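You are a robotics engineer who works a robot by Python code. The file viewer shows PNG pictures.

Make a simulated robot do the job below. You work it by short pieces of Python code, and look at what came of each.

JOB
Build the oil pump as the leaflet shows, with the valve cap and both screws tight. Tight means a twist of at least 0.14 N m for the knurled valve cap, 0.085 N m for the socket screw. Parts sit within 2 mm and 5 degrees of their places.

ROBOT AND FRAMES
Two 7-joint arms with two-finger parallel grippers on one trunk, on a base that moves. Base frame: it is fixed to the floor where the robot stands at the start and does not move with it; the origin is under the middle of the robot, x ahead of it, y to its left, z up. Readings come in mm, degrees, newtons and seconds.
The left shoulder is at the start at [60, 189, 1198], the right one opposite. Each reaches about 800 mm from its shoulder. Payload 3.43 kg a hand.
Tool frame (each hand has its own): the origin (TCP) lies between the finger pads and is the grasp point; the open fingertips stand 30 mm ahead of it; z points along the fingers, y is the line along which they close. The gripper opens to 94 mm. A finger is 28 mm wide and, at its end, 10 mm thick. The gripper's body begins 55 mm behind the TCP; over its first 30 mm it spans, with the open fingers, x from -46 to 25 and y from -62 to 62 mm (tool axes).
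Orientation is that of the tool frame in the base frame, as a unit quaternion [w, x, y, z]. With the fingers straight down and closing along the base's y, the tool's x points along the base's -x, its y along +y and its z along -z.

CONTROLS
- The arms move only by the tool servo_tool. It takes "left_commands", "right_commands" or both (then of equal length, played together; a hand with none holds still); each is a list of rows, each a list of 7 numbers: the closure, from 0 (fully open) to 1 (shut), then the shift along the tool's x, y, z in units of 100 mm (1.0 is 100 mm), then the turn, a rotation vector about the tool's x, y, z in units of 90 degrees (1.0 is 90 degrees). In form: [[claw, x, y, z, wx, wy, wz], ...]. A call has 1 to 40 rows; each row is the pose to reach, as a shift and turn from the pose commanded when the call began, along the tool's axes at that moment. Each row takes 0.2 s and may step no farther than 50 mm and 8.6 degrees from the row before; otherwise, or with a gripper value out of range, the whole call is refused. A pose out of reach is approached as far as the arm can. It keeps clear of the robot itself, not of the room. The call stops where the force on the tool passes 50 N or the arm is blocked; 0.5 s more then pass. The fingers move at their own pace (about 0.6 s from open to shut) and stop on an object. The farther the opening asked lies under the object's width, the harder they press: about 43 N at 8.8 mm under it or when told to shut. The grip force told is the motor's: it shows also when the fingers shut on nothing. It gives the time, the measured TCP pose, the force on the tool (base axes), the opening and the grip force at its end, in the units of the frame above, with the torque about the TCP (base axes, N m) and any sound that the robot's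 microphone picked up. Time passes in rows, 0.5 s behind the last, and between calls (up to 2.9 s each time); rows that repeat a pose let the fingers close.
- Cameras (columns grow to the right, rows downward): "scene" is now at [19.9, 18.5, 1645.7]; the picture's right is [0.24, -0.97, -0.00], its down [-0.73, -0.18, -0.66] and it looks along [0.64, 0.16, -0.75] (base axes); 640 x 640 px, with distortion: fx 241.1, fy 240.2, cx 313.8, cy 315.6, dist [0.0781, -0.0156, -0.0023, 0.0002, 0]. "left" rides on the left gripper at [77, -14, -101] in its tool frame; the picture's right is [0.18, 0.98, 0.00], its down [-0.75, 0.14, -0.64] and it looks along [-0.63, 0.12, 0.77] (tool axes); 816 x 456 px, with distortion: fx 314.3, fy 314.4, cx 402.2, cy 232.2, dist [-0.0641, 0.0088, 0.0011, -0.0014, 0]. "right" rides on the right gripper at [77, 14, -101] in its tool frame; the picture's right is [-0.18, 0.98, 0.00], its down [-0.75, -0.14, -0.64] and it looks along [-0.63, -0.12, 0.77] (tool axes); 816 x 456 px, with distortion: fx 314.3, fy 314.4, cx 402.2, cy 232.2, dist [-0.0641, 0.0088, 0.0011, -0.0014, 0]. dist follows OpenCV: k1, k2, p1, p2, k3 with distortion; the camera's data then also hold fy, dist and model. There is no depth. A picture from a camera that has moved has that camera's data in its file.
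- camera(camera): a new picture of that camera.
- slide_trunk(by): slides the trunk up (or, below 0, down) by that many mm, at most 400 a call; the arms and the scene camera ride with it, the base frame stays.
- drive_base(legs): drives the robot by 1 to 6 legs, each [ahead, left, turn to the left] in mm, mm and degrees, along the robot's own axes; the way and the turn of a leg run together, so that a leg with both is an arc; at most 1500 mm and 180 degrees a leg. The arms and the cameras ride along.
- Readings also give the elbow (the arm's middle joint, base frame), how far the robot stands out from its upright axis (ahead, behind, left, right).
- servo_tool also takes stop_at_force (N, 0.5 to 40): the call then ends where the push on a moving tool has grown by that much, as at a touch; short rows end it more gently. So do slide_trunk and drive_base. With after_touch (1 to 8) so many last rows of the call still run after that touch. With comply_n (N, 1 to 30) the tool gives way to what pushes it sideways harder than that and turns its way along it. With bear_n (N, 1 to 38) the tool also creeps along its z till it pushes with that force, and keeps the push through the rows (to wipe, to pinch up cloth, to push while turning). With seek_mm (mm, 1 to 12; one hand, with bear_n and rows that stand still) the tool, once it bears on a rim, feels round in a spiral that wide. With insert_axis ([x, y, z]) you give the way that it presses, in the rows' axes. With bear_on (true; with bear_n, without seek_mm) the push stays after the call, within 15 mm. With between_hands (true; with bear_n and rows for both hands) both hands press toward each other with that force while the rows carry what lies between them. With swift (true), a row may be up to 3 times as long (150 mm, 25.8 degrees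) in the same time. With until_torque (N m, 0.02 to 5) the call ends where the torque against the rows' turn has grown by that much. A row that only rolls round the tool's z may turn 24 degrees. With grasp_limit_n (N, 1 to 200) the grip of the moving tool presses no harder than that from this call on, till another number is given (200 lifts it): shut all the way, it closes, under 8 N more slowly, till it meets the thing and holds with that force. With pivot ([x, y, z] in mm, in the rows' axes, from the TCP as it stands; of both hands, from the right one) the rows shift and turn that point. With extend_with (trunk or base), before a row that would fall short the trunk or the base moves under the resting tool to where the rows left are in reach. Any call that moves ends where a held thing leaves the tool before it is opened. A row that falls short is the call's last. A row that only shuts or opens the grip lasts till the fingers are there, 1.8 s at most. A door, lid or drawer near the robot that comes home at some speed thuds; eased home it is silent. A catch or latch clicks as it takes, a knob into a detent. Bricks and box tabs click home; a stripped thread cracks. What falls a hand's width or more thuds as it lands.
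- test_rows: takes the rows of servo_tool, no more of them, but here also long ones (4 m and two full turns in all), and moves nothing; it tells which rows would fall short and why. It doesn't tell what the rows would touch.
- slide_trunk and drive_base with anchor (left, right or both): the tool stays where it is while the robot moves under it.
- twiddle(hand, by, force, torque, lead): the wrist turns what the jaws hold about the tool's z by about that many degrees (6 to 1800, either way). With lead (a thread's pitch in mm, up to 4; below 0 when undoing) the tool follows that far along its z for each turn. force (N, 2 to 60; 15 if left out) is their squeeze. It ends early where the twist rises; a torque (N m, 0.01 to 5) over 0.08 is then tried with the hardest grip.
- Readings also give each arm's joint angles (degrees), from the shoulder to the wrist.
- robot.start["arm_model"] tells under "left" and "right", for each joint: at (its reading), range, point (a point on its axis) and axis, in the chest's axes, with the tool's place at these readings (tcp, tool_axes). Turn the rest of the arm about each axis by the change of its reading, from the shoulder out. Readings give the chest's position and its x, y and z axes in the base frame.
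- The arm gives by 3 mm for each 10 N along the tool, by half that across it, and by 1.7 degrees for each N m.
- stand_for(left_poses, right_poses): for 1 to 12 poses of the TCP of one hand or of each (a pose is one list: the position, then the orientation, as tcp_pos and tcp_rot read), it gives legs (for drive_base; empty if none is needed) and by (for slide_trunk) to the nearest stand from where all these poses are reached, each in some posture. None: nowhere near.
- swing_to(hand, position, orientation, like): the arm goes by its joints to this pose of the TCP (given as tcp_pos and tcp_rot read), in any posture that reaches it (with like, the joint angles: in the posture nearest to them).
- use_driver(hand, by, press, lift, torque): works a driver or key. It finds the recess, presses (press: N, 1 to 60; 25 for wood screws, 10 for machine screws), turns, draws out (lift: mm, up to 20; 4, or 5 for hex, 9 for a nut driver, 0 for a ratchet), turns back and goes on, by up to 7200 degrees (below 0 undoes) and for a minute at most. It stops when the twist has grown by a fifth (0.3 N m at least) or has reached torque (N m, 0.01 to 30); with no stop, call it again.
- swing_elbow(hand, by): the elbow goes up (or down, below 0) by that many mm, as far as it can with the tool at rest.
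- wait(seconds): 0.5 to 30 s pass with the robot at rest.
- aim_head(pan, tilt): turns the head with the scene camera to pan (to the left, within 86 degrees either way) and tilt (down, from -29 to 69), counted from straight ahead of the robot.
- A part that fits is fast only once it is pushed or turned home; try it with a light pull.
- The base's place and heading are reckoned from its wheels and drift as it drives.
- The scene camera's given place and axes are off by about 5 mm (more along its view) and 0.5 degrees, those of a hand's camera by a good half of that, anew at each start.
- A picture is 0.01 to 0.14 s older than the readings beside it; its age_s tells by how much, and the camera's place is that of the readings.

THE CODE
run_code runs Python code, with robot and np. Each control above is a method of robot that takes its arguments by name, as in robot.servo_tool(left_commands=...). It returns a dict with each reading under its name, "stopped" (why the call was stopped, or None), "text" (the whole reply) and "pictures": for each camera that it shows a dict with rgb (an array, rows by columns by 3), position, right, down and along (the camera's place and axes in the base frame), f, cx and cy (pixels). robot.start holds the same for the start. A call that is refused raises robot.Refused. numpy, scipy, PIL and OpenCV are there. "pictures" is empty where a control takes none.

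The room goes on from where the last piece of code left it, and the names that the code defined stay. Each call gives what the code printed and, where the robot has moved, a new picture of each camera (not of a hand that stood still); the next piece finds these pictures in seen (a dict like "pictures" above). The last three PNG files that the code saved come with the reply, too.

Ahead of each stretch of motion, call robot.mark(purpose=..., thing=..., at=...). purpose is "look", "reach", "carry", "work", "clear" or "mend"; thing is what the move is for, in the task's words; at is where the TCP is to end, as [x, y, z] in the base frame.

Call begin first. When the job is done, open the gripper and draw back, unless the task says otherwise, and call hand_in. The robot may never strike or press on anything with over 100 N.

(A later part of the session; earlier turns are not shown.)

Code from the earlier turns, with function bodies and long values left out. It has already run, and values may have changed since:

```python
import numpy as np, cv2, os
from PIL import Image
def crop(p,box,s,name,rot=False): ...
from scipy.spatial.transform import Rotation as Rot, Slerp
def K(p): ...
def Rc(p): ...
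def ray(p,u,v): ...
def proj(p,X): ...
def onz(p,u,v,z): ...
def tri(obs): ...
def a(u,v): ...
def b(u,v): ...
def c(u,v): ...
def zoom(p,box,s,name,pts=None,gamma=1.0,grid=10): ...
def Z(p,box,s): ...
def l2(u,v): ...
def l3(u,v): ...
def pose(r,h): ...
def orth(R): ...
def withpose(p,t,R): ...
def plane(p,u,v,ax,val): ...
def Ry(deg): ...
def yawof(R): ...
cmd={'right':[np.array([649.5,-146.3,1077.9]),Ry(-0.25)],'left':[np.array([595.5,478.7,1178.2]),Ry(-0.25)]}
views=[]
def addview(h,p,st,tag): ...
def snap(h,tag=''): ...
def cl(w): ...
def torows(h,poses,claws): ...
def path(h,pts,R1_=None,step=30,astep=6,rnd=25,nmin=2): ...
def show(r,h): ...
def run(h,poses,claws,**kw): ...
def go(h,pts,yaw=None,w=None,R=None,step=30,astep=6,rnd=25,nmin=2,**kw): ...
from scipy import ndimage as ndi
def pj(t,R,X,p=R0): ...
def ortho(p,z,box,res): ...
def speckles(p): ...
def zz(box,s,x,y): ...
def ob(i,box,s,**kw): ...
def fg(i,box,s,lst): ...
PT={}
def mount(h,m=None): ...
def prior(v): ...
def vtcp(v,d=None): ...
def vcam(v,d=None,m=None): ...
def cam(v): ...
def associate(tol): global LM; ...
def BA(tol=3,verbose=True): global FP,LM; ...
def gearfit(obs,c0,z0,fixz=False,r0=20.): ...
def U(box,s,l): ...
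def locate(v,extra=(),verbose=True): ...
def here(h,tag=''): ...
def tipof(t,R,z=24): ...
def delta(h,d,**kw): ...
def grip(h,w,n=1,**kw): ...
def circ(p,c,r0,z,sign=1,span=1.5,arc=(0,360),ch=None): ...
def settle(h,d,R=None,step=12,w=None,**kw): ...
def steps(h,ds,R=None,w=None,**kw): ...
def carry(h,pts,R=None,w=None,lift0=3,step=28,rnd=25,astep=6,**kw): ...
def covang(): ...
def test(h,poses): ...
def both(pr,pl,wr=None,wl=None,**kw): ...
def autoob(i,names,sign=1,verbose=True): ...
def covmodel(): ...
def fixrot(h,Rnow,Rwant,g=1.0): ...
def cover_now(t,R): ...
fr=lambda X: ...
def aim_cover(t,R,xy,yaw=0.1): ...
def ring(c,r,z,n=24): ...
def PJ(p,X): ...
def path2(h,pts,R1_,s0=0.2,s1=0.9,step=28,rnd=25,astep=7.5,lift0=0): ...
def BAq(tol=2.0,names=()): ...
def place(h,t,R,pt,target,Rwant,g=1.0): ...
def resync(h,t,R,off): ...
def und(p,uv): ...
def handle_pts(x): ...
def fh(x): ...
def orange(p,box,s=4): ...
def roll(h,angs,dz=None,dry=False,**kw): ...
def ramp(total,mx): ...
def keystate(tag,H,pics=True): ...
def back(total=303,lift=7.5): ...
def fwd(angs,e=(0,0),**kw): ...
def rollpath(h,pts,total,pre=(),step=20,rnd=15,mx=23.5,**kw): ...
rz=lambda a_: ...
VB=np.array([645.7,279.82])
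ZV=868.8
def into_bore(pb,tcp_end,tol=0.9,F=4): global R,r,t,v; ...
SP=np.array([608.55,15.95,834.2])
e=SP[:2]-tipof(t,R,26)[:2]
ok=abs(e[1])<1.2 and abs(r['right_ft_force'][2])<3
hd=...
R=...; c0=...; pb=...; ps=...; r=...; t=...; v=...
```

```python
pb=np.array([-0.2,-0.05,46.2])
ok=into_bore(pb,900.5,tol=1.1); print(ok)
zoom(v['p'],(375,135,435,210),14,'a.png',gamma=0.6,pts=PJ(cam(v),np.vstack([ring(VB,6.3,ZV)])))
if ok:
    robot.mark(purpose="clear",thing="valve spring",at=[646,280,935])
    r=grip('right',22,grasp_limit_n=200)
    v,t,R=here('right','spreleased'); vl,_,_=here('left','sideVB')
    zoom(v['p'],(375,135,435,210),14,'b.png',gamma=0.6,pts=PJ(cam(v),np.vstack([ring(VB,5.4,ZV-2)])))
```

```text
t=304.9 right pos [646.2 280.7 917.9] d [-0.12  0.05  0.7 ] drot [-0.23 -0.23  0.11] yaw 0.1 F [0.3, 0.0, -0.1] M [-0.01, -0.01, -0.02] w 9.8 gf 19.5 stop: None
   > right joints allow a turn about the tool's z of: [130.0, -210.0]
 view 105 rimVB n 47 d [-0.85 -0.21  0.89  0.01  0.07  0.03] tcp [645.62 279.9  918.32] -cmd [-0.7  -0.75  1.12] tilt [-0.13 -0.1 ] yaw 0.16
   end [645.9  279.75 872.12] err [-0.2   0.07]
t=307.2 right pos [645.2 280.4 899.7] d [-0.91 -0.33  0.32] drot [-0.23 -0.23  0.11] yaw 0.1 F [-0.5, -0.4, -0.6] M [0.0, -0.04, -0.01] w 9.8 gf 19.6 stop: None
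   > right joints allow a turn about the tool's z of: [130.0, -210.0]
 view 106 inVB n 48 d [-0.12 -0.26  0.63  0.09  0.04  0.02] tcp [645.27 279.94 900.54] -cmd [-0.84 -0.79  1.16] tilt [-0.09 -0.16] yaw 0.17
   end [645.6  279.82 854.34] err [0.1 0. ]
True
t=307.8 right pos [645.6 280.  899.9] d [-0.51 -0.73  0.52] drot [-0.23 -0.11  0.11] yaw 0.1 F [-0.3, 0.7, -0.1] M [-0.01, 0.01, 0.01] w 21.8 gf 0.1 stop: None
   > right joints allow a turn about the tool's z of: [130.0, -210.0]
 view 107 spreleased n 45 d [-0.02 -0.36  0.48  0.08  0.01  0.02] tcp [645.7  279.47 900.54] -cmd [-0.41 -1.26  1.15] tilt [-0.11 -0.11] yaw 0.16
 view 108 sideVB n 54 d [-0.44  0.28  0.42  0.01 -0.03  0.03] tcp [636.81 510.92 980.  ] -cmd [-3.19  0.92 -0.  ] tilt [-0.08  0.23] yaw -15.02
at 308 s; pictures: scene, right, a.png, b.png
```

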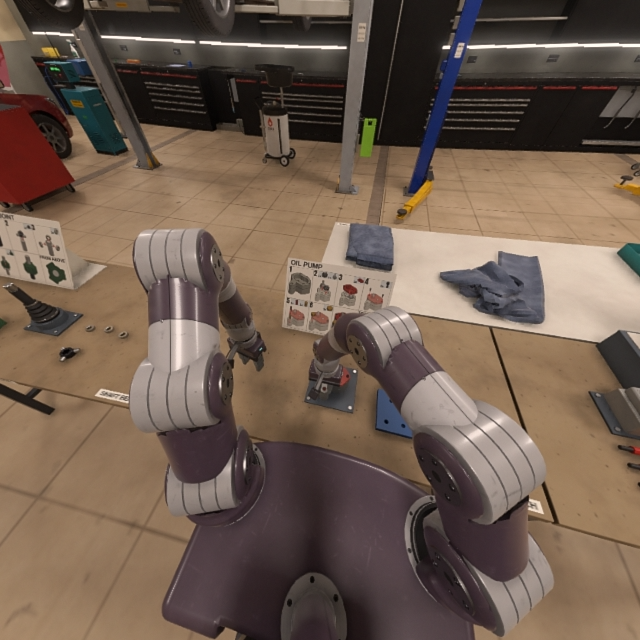

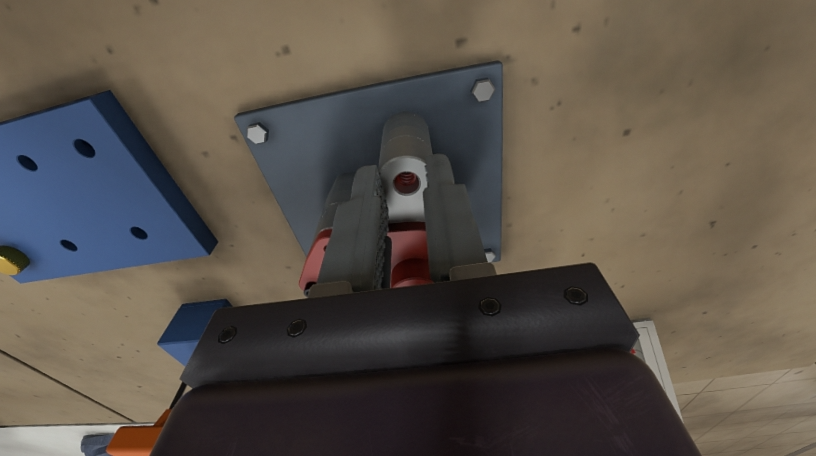

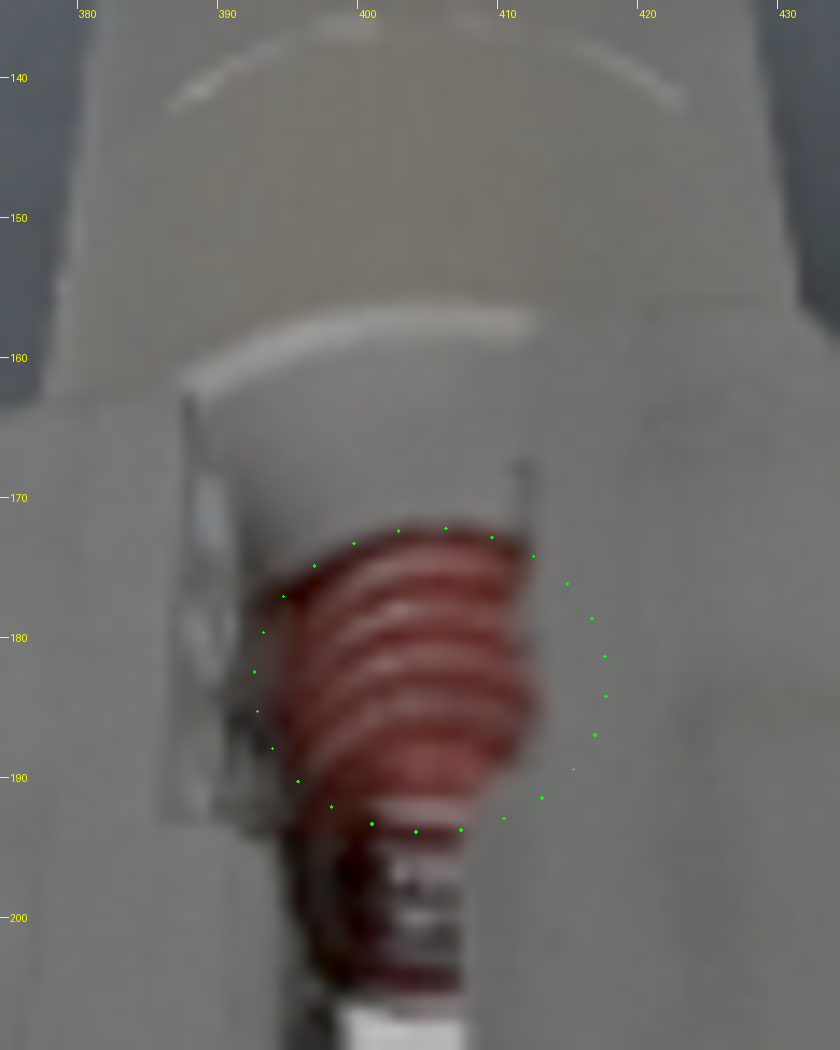

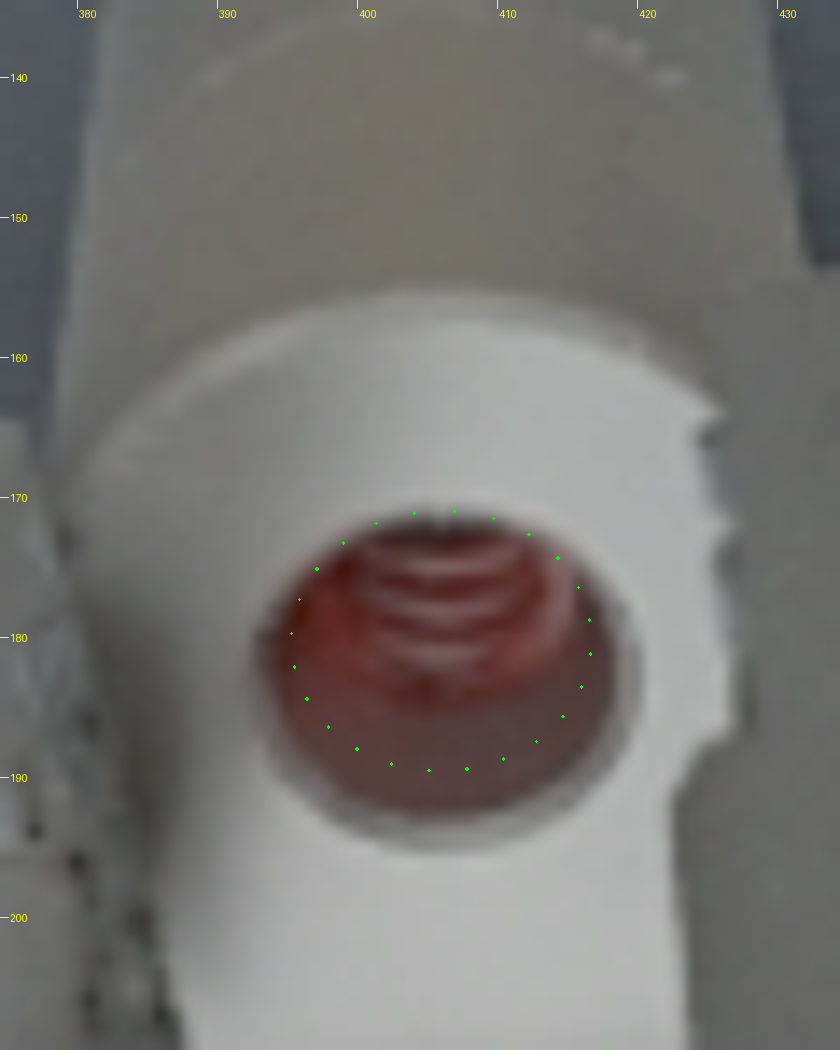

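```python
p=cam(views[34])
o,X,Y=ortho(p,877.1,(610,720,225,335),0.12); o=o.copy()
for rr in (13.5,23.5,27.4,31): cv2.circle(o,(int((335-VB[1])/.12),int((720-VB[0])/.12)),int(rr/.12),(0,255,0),1)
Image.fromarray(o).save('a.png')
m=(o[...,0].astype(float)/(o[...,1]+1.)>1.5); print('nearest red',np.hypot(X-VB[0],Y-VB[1])[ndi.binary_opening(m,iterations=3)].min())
CP=PT['cap']; p=cam(views[100])
zoom(p,(255,250,320,305),15,'b.png',gamma=0.6,pts=PJ(p,np.vstack([ring(CP,12.7,830.2),ring(CP,14,817)])))
p=cam(views[42])
zoom(p,(10,145,80,200),15,'c.png',gamma=0.6,pts=PJ(p,np.vstack([ring(CP,12.7,830.2),ring(CP,14,817)])))
print(CP)
```

```text
nearest red 23.40052990852841
[681.25 -86.59 830.26]
at 308 s; pictures: a.png, b.png, c.png
```

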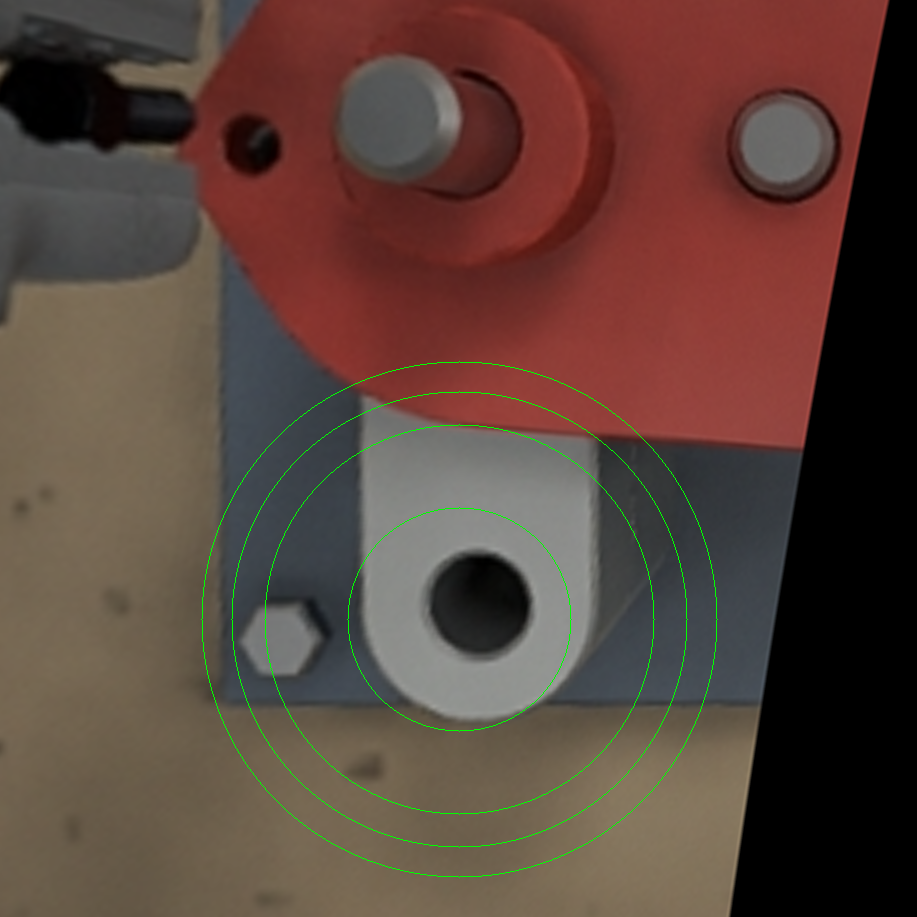

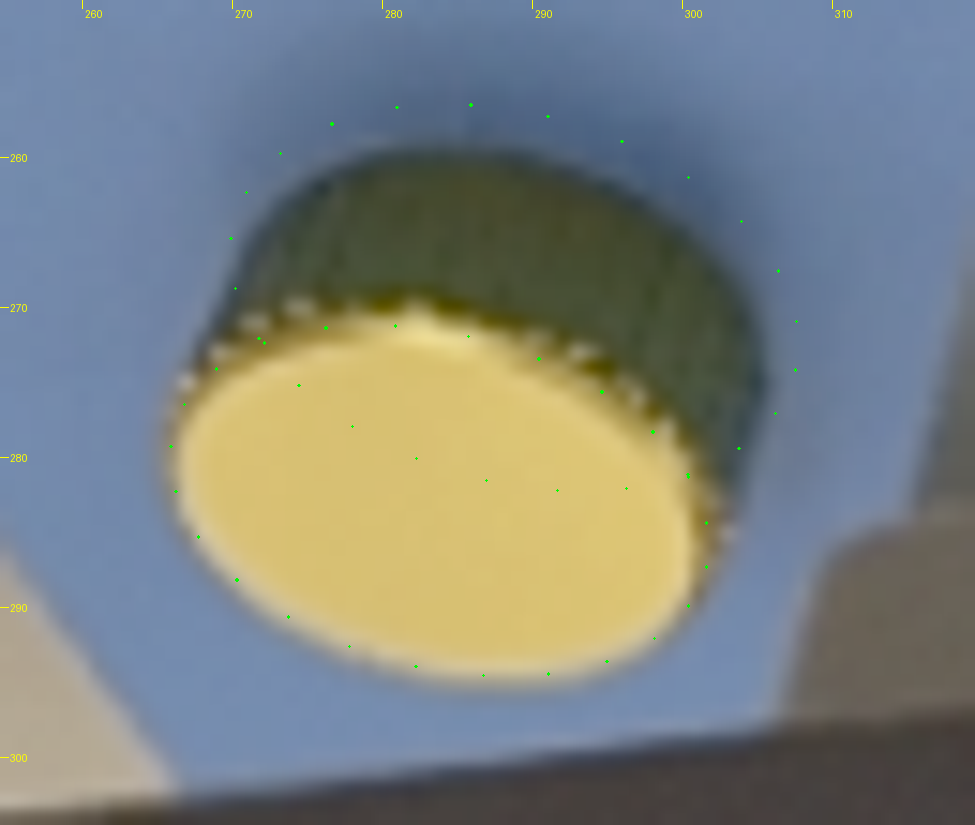

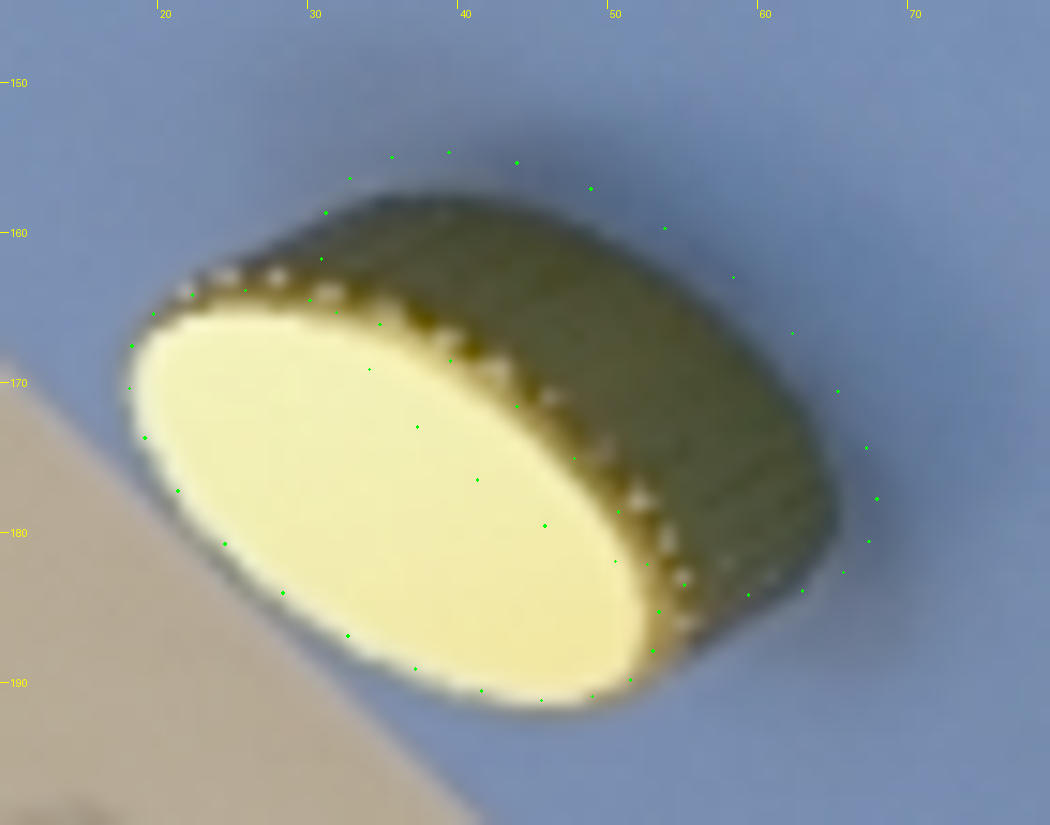

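```python
robot.mark(purpose="reach",thing="knurled valve cap",at=[681,-87,856])
c0=cmd['right'][0]
ps=path2('right',[[c0[0],c0[1],945],[655,100,945],[CP[0]+0.8,CP[1]+1.2,915],[CP[0]+0.8,CP[1]+1.2,872]],Ry(90),0.25,0.9,step=28,rnd=20)
r=run('right',ps,[cl(22)]*3+[cl(40)]*(len(ps)-3)); print(r['right_joint angles'])
v,t,R=here('right','overcap'); print(tipof(t,R,28),CP)
cc=circ(cam(v),CP,12.5,CP[2],-1,1.5); print(cc)
zoom(v['p'],(365,130,445,205),12,'a.png',gamma=0.6,pts=PJ(cam(v),np.vstack([ring(CP,12.6,CP[2]),ring(CP,13.3,818.5)])))
```

```text
t=312.9 right pos [681.  -85.8 872.6] d [-1.05 -0.41  0.6 ] drot [-0.16 -0.16  0.16] yaw 90.2 F [0.4, -0.7, 0.5] M [-0.05, 0.02, 0.02] w 39.6 gf 0.1 stop: None
   > right joints allow a turn about the tool's z of: [280.0, -60.0]
[17.7, 32.5, 44.7, 85.2, -0.1, 17.4, -108.1]
 view 109 overcap n 15 d [ 0.2  -0.07 -0.79 -0.03  0.03 -0.05] tcp [681.44 -86.74 871.71] -cmd [-0.61 -1.35 -0.29] tilt [-0.14 -0.14] yaw 90.11
[681.51 -86.81 843.71] [681.25 -86.59 830.26]
[681.51 -87.44  12.62   0.17]
at 313 s; pictures: scene, right, a.png
```

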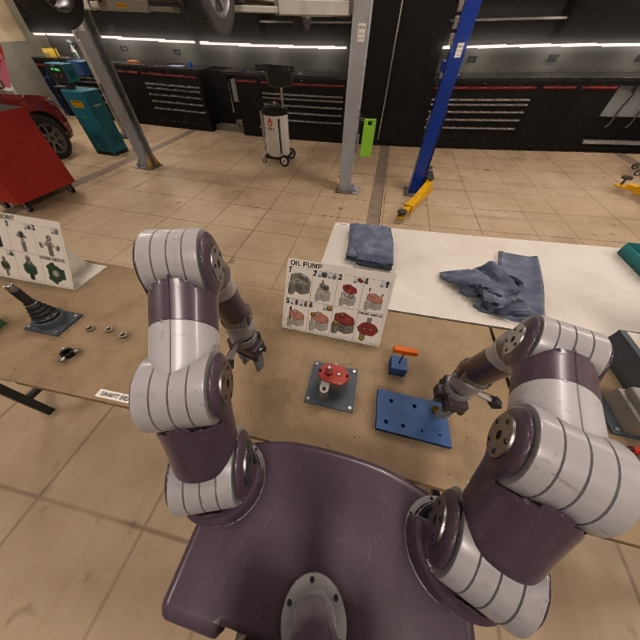

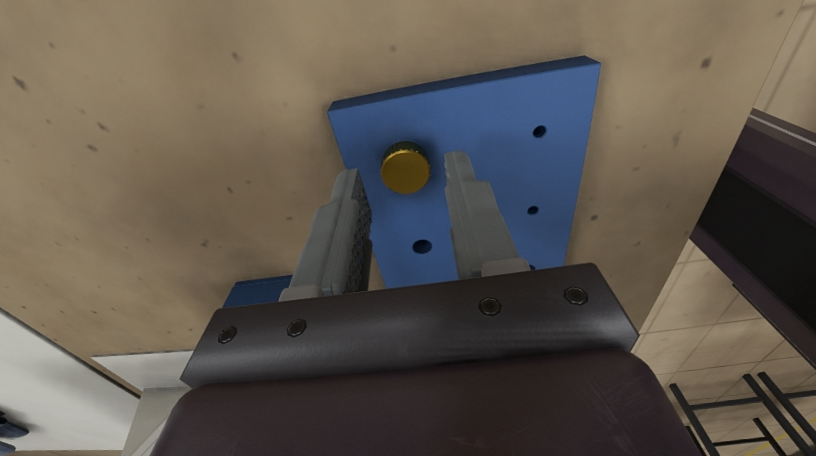

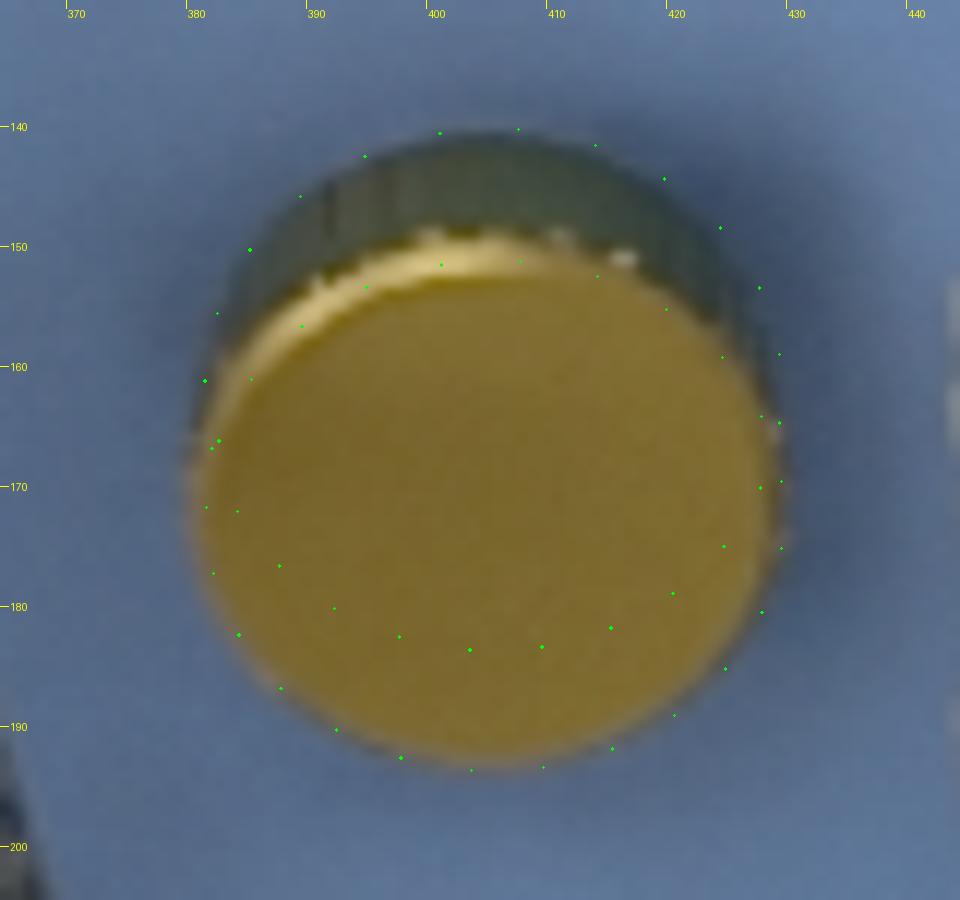

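```python
CP=np.array([681.6,-86.65,830.26]); e=CP[:2]-tipof(t,R,28)[:2]
r=settle('right',[e[0],e[1],855.7-t[2]],step=10,w=36)
v,t,R=here('right','atcap'); e=CP[:2]-tipof(t,R,28)[:2]; print(tipof(t,R,28),e)
if np.linalg.norm(e)<1.3 and abs(t[2]-856)<1.3:
    dd=[0.7*e[0] if abs(e[0])>0.3 else 0,0.7*e[1] if abs(e[1])>0.3 else 0,0.7*(856-t[2]) if abs(856-t[2])>0.5 else 0]
    r=steps('right',[dd]*2,w=0,grasp_limit_n=30); v,t,R=here('right','gripcap'); gv=v
    ctop=R.T@(CP-t); print(ctop)
zoom(v['p'],(365,145,445,220),12,'a.png',gamma=0.6,pts=PJ(cam(v),np.vstack([ring(CP,12.6,CP[2]),ring(CP,13.0,818.5)])))
```

```text
t=313.8 right pos [682.8 -85.7 858. ] d [ 0.66 -0.47  2.01] drot [-0.16 -0.16  0.16] yaw 90.2 F [-0.2, -0.2, -0.4] M [0.0, 0.02, -0.02] w 35.8 gf 0.1 stop: None
   > right joints allow a turn about the tool's z of: [280.0, -60.0]
 view 110 atcap n 14 d [-0.22 -0.06  0.52  0.11  0.11 -0.03] tcp [681.72 -85.68 857.82] -cmd [-0.43 -0.45  1.83] tilt [-0.05 -0.01] yaw 90.14
[681.72 -85.71 829.82] [-0.12 -0.94]
at 314 s; pictures: scene, right, a.png
```

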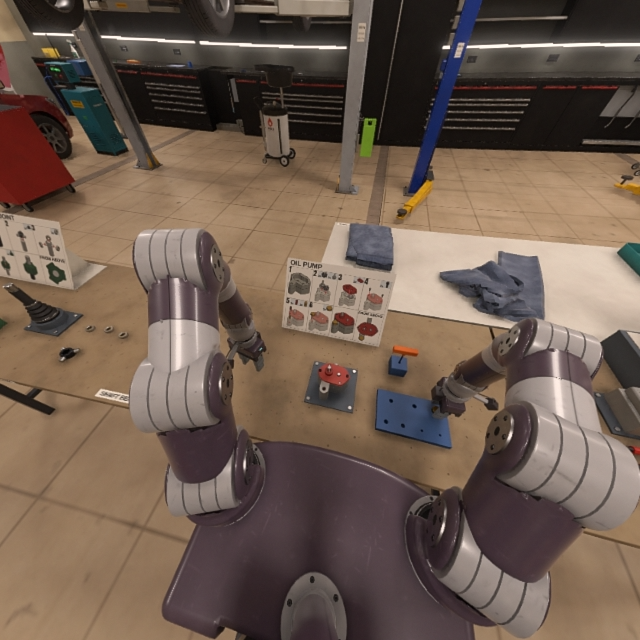

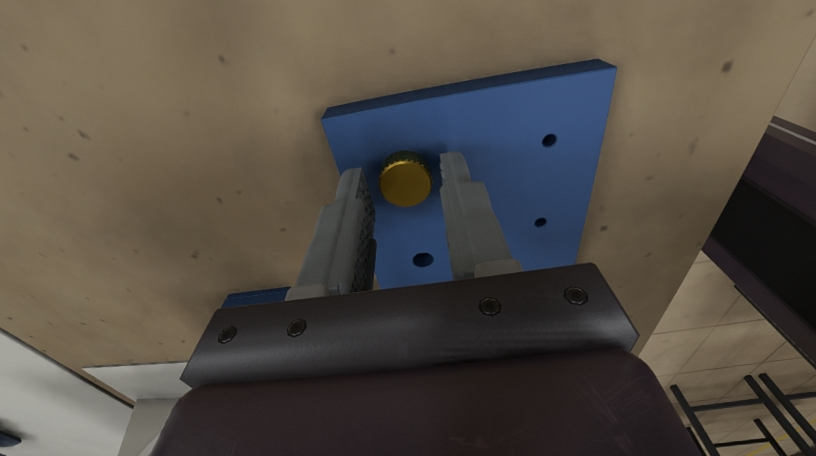

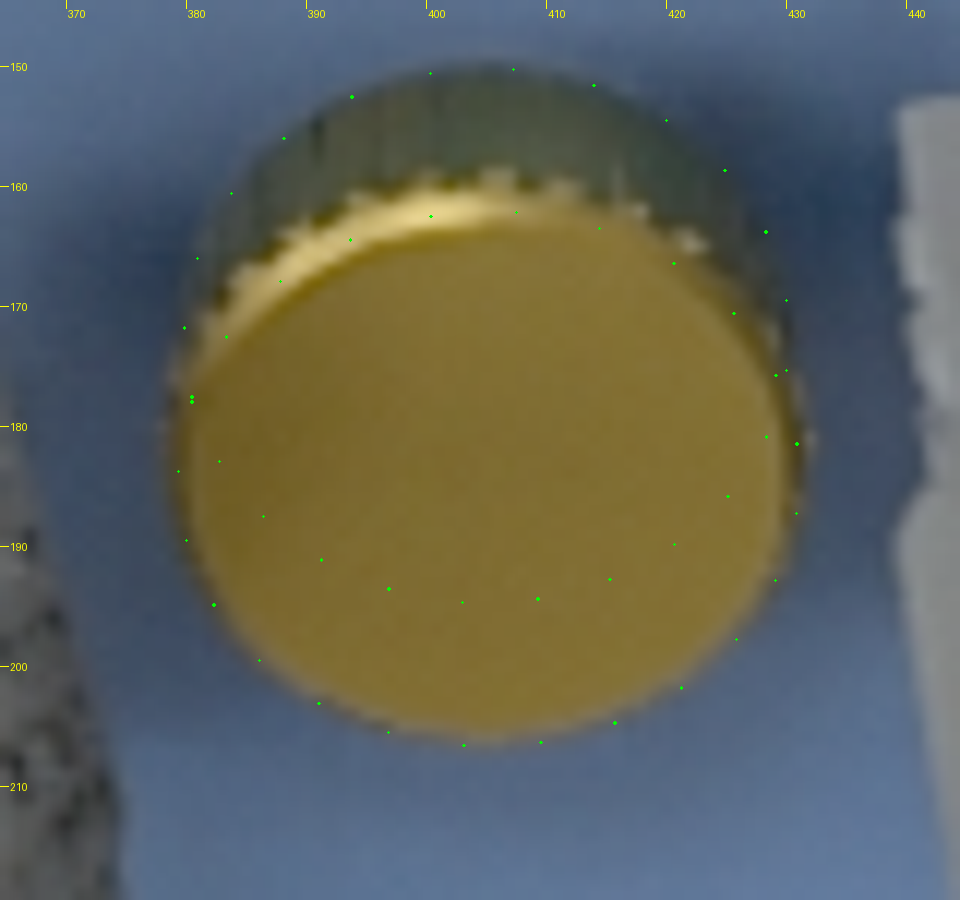

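```python
c0,Ra=cmd['right']
r=run('right',[(c0+[-0.1,-0.95,-1.9],Ra)]*3,[cl(36),1.,1.],grasp_limit_n=30); v,t,R=here('right','gripcap'); gv=v
CP[1]=-86.75; ctop=R.T@(CP-t); print(ctop)
zoom(v['p'],(365,145,445,220),12,'a.png',gamma=0.6,pts=PJ(cam(v),np.vstack([ring(CP,12.6,CP[2]),ring(CP,13.0,818.5)])))
```

```text
t=315.3 right pos [681.3 -86.3 853.9] d [-0.74 -0.12 -0.19] drot [ 0.08 -0.08  0.16] yaw 90.2 F [0.6, 0.0, -0.4] M [0.0, 0.02, -0.03] w 24.8 gf 25.7 stop: None
   > right joints allow a turn about the tool's z of: [280.0, -60.0]
 view 111 gripcap n 14 d [ 0.53  0.1  -0.38  0.02  0.04  0.04] tcp [681.57 -86.87 854.45] -cmd [-0.48 -0.69  0.36] tilt [ 0.03 -0.11] yaw 90.25
[-0.1   0.01 24.19]
at 315 s; pictures: scene, right, a.png
```

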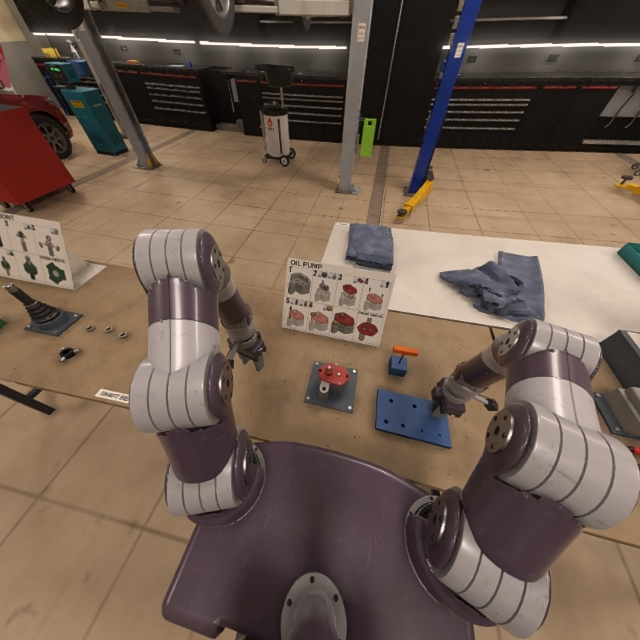

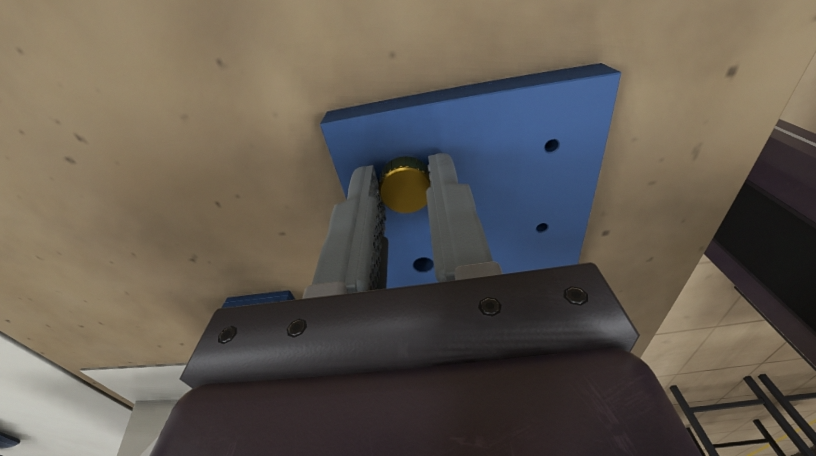

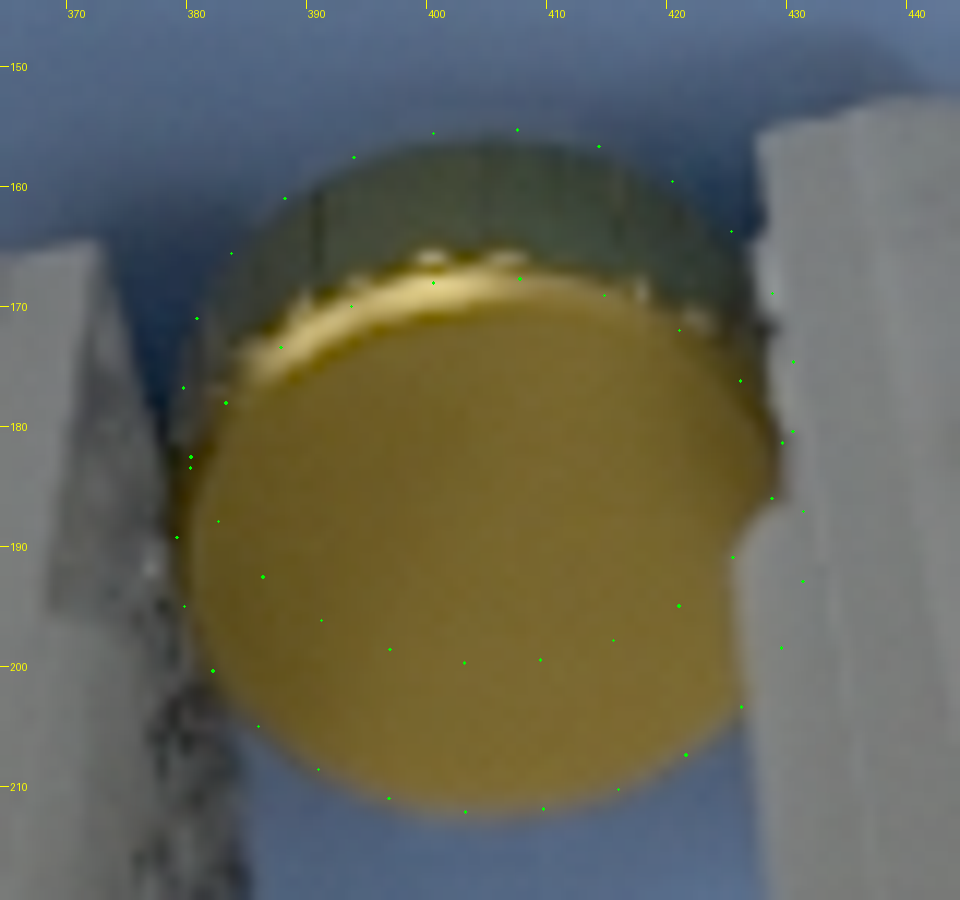

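```python
ctop=np.array([-0.4,0.,24.2])
robot.mark(purpose="carry",thing="knurled valve cap",at=[646,280,908])
c0=cmd['right'][0]
ps=path2('right',[[c0[0],c0[1],925],[VB[0]+4,VB[1]-70,952],[VB[0]+0.5,VB[1]+0.7,952],[VB[0]+0.5,VB[1]+0.7,926]],Rot.from_rotvec(np.radians([0.1,0.12,0])).as_matrix()@Ry(195),0.15,0.85,step=28,rnd=25,lift0=3)
tx=robot.test_rows(right_commands=torows('right',ps,[1.]*len(ps)))['text']; print(tx)
if tx.startswith('every'):
    r=run('right',ps,[1.]*len(ps)); print(r['right_joint angles'])
    v,t,R=here('right','capoverVB'); vl,_,_=here('left','sideVB')
    q=t+R@ctop; print(q,VB-q[:2])
    zoom(v['p'],(365,130,445,220),11,'a.png',gamma=0.6,pts=PJ(cam(v),np.vstack([ring(q,12.6,q[2]),ring(q,13,q[2]-11.7),ring(VB,6.3,ZV)])))
    zoom(vl['p'],(40,135,130,215),12,'b.png',gamma=0.6,pts=PJ(cam(vl),np.vstack([ring(q,13,q[2]-11.7),ring(VB,6.3,ZV)])))
```

```text
every row is in reach
t=320.6 right pos [645.  280.1 926.2] d [-1.2  -0.42  0.2 ] drot [ 0.14 -0.2   0.06] yaw -164.9 F [0.2, 0.1, 0.1] M [0.0, -0.02, 0.01] w 24.8 gf 26.3 stop: None
   > right joints allow a turn about the tool's z of: [320.0, -10.0]
[-39.6, 30.1, 37.9, 83.7, 0.3, 28.1, -156.1]
 view 112 capoverVB n 30 d [ 0.24 -0.05  0.56  0.04  0.06  0.  ] tcp [645.25 279.53 927.26] -cmd [-0.95 -0.99  1.26] tilt [0.24 0.  ] yaw -164.93
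 view 113 sideVB n 56 d [-0.58 -0.56  0.2  -0.02 -0.02 -0.04] tcp [636.8  510.95 979.98] -cmd [-3.2   0.95 -0.02] tilt [-0.08  0.23] yaw -15.01
[644.86 279.53 903.06] [0.84 0.29]
at 321 s; pictures: scene, right, a.png, b.png
```

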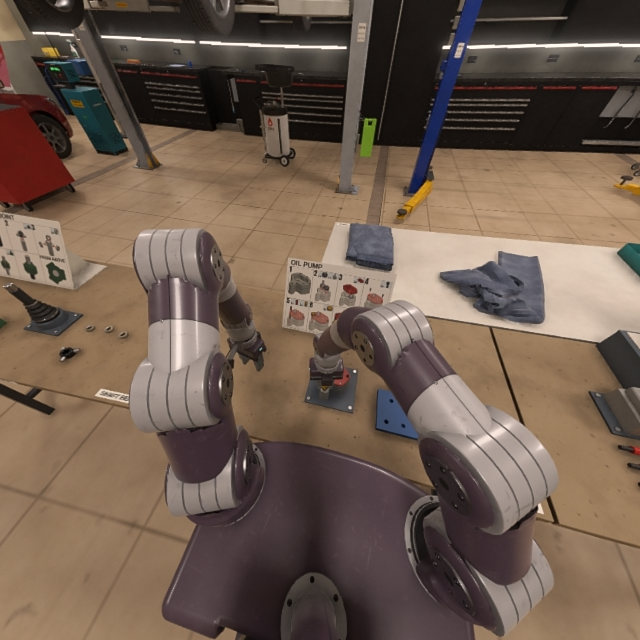

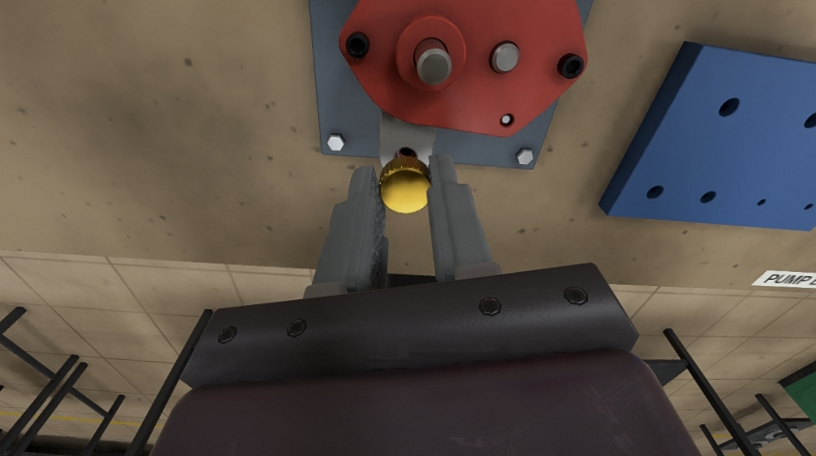

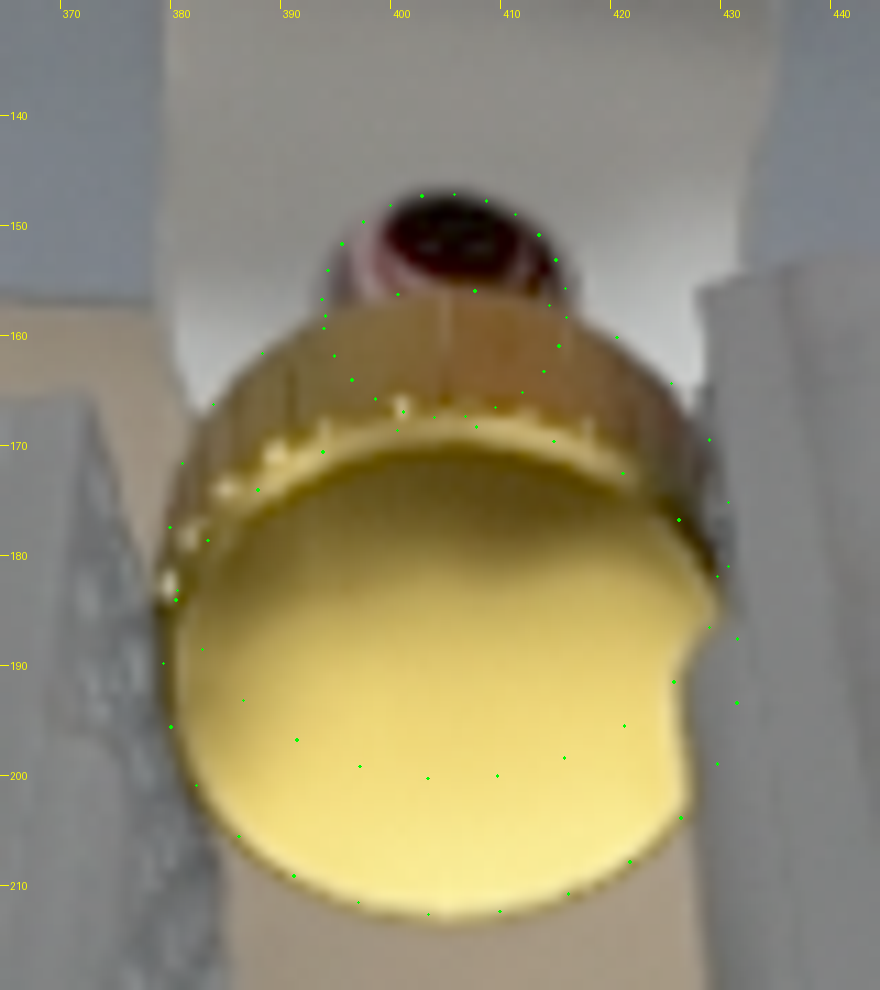

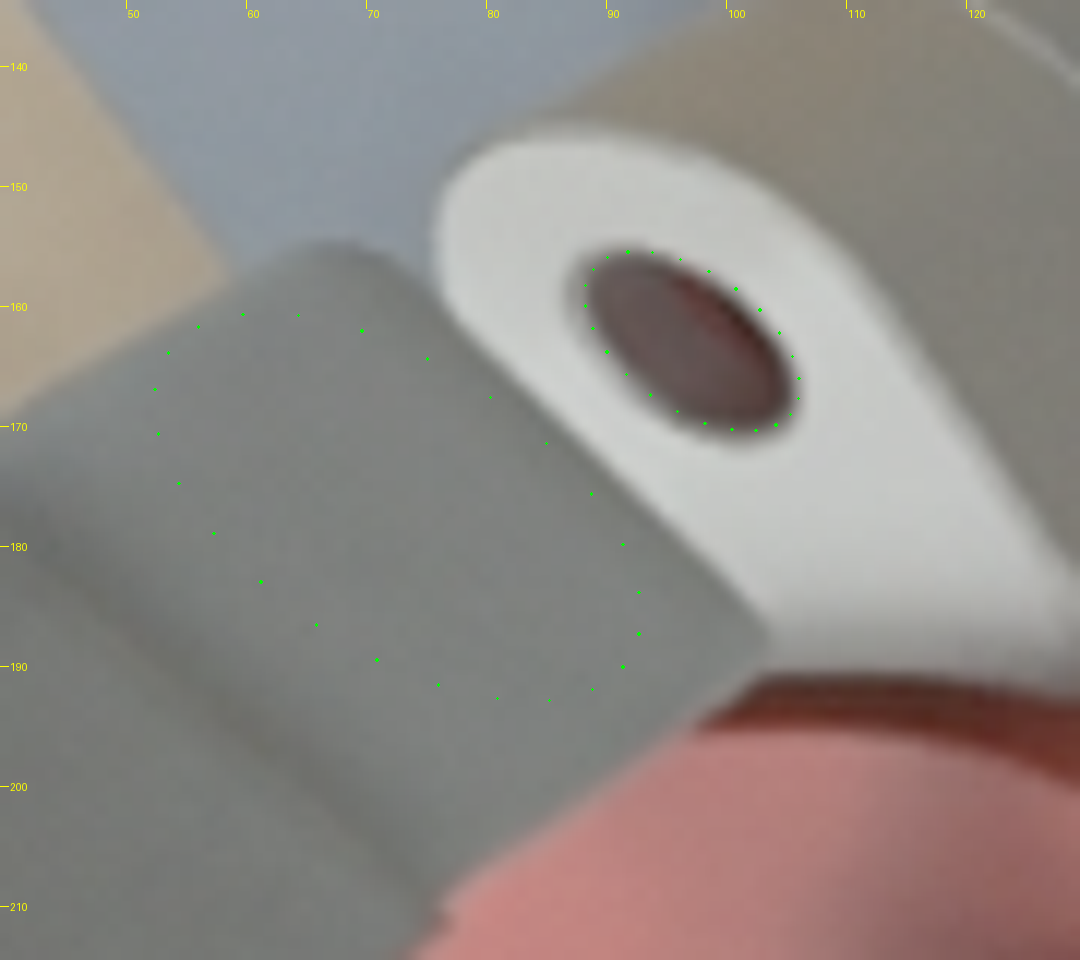

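```python
cb=np.array([-0.4,0,42.]); q=t+R@cb; e=VB-q[:2]
r=settle('right',[0.7*e[0],0.5*e[1],-11],step=8)
v,t,R=here('right','caprim'); q=t+R@cb; e=VB-q[:2]; print('   end',q,'err',e)
if np.linalg.norm(e)<1.0:
    off=t-cmd['right'][0]; D_=(t+R@ctop)[2]-880.5
    r=steps('right',[[e[0],e[1],-z] for z in np.linspace(0,D_,11)[1:]],stop_at_force=4)
    v,t,R=here('right','capin'); q=t+R@cb; print('   top',t+R@ctop,'err',VB-q[:2])
    if r['stopped']: cmd['right'][0][2]=t[2]-off[2]
q=t+R@ctop
zoom(v['p'],(365,130,445,220),11,'a.png',gamma=0.6,pts=PJ(cam(v),np.vstack([ring(q,12.6,q[2]),ring(q,13,q[2]-11.7)])))
```

```text
t=321.4 right pos [647.6 279.8 915.5] d [ 0.81 -0.83  0.5 ] drot [ 0.14 -0.2   0.06] yaw -164.9 F [0.2, 0.0, -0.4] M [-0.02, -0.02, -0.01] w 24.8 gf 25.9 stop: None
   > right joints allow a turn about the tool's z of: [320.0, -10.0]
 view 114 caprim n 28 d [-0.46 -0.02  0.16  0.03  0.07 -0.03] tcp [646.84 279.16 915.52] -cmd [ 0.05 -1.47  0.52] tilt [0.25 0.02] yaw -164.95
   end [646.44 279.24 873.52] err [-0.74  0.58]
t=323.1 right pos [646.1 279.8 910. ] d [ 0.05 -1.41  5.82] drot [ 0.03 -0.22  0.06] yaw -164.9 F [0.0, 0.8, -0.4] M [-0.06, 0.0, -0.02] w 24.8 gf 26.0 stop: stopped in row 6 (right hand): the force on the tool changed by as much as was asked; the commanded pose now lies on the row's line, as far along as the tool got
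   > right joints allow a turn about the tool's z of: [320.0, -10.0]
   > stopped in row 6 (right hand): the force on the tool changed by as much as was asked; the commanded pose now lies on the row's line, as far along as the tool got
 view 115 capin n 28 d [-0.02  0.73  0.63  0.08  0.   -0.05] tcp [646.11 279.51 911.5 ] -cmd [ 0.06 -1.7   7.32] tilt [ 0.22 -0.02] yaw -164.93
   top [645.73 279.5  887.3 ] err [-0.04  0.25]
at 323 s; pictures: scene, right, a.png
```

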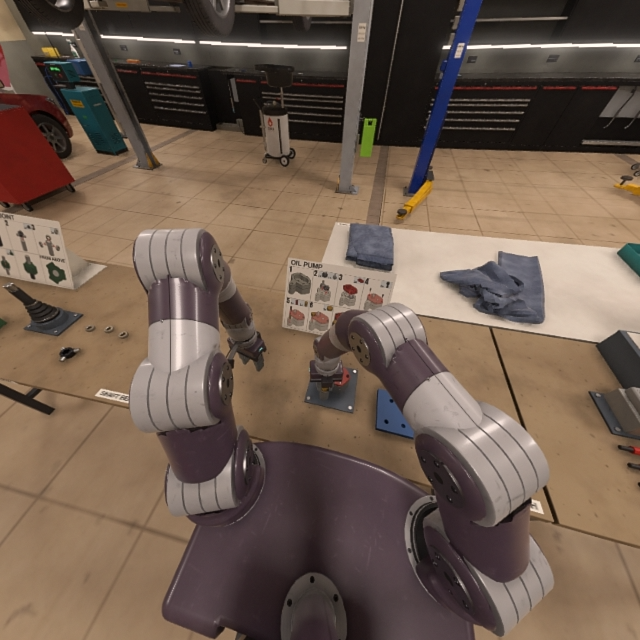

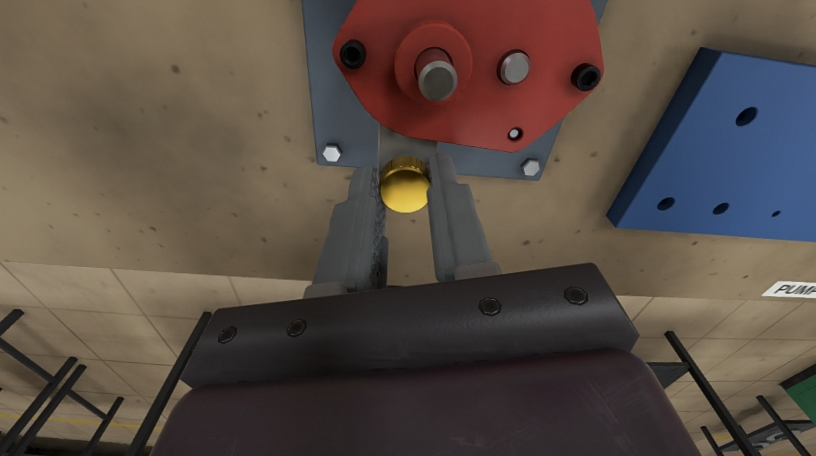

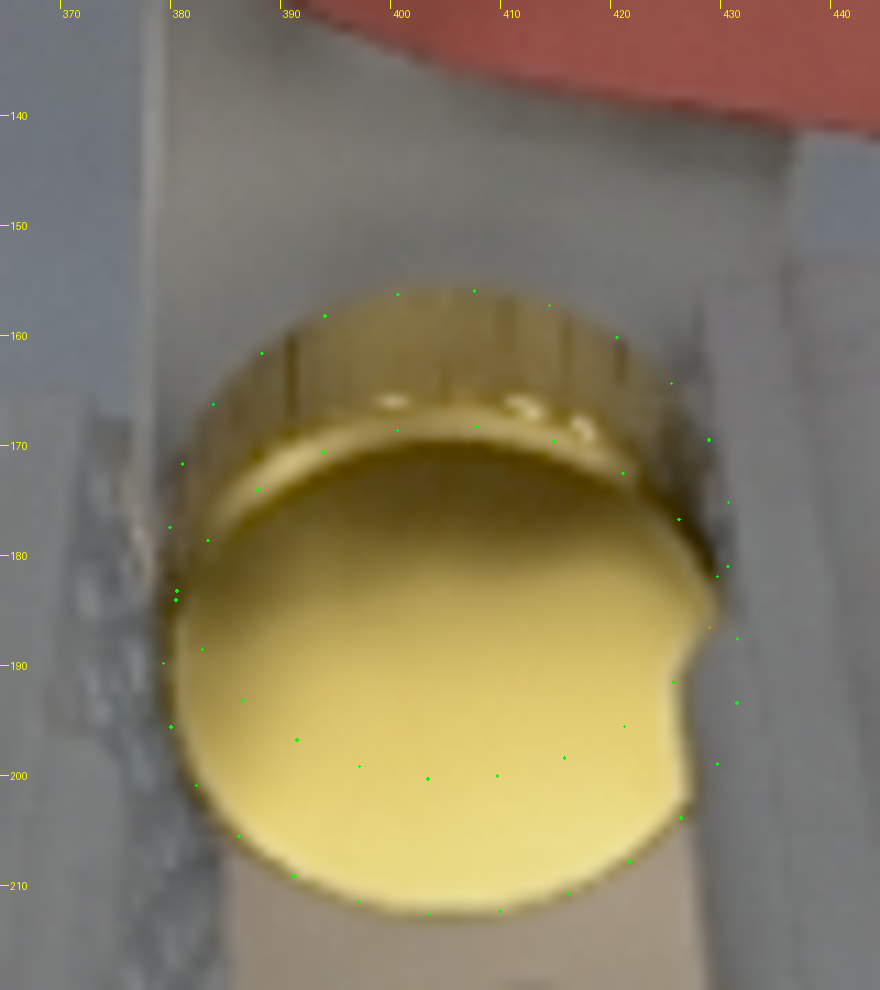

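```python
robot.mark(purpose="work",thing="knurled valve cap",at=[646,280,908])
def capstate(tag,pic=True):
    v,t,R=here('right',tag); q=t+R@ctop; print('   top',q,'err',VB-q[:2],'fingertips',round(t[2]-30.4,1))
    if pic:
        vl,_,_=here('left','sideVB')
        zoom(v['p'],(365,130,445,220),11,'a.png',gamma=0.6,pts=PJ(cam(v),np.vstack([ring(q,12.6,q[2]),ring(q,13,q[2]-11.7)])))
        zoom(vl['p'],(50,130,140,210),12,'b.png',gamma=0.6,pts=PJ(cam(vl),np.vstack([ring(q,13,q[2]-11.7),ring(q,12.6,q[2]),ring(VB,6.3,ZV)])))
    return v,t,R,q
r=fwd([0,0,3,9,16,23,30],bear_n=5,until_torque=0.2)
v,t,R,q=capstate('capstart')
```

```text
t=324.9 right pos [646.2 279.8 909.8] d [ 0.15 -1.41 -1.19] drot [ 0.03 -0.02  0.18] yaw 165.2 F [-2.5, 1.0, 2.3] M [0.03, 0.0, 0.04] w 24.8 gf 25.8 stop: None
   > right joints allow a turn about the tool's z of: [290.0, -40.0]
   joints [-39.4, 32.7, 38.2, 82.2, 0.4, 26.8, -126.4]
 view 116 capstart n 37 d [-0.24  0.23  0.79  0.05  0.03  0.58] tcp [646.12 279.49 911.32] -cmd [ 0.07 -1.72  0.33] tilt [0.13 0.12] yaw 165.72
   top [645.68 279.65 887.12] err [0.02 0.17] fingertips 880.9
 view 117 sideVB n 55 d [-0.6  -0.6   0.2  -0.03 -0.02 -0.04] tcp [636.83 511.11 979.89] -cmd [-3.17  1.11 -0.11] tilt [-0.09  0.23] yaw -15.01
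at 325 s; pictures: scene, right, a.png, b.png
```

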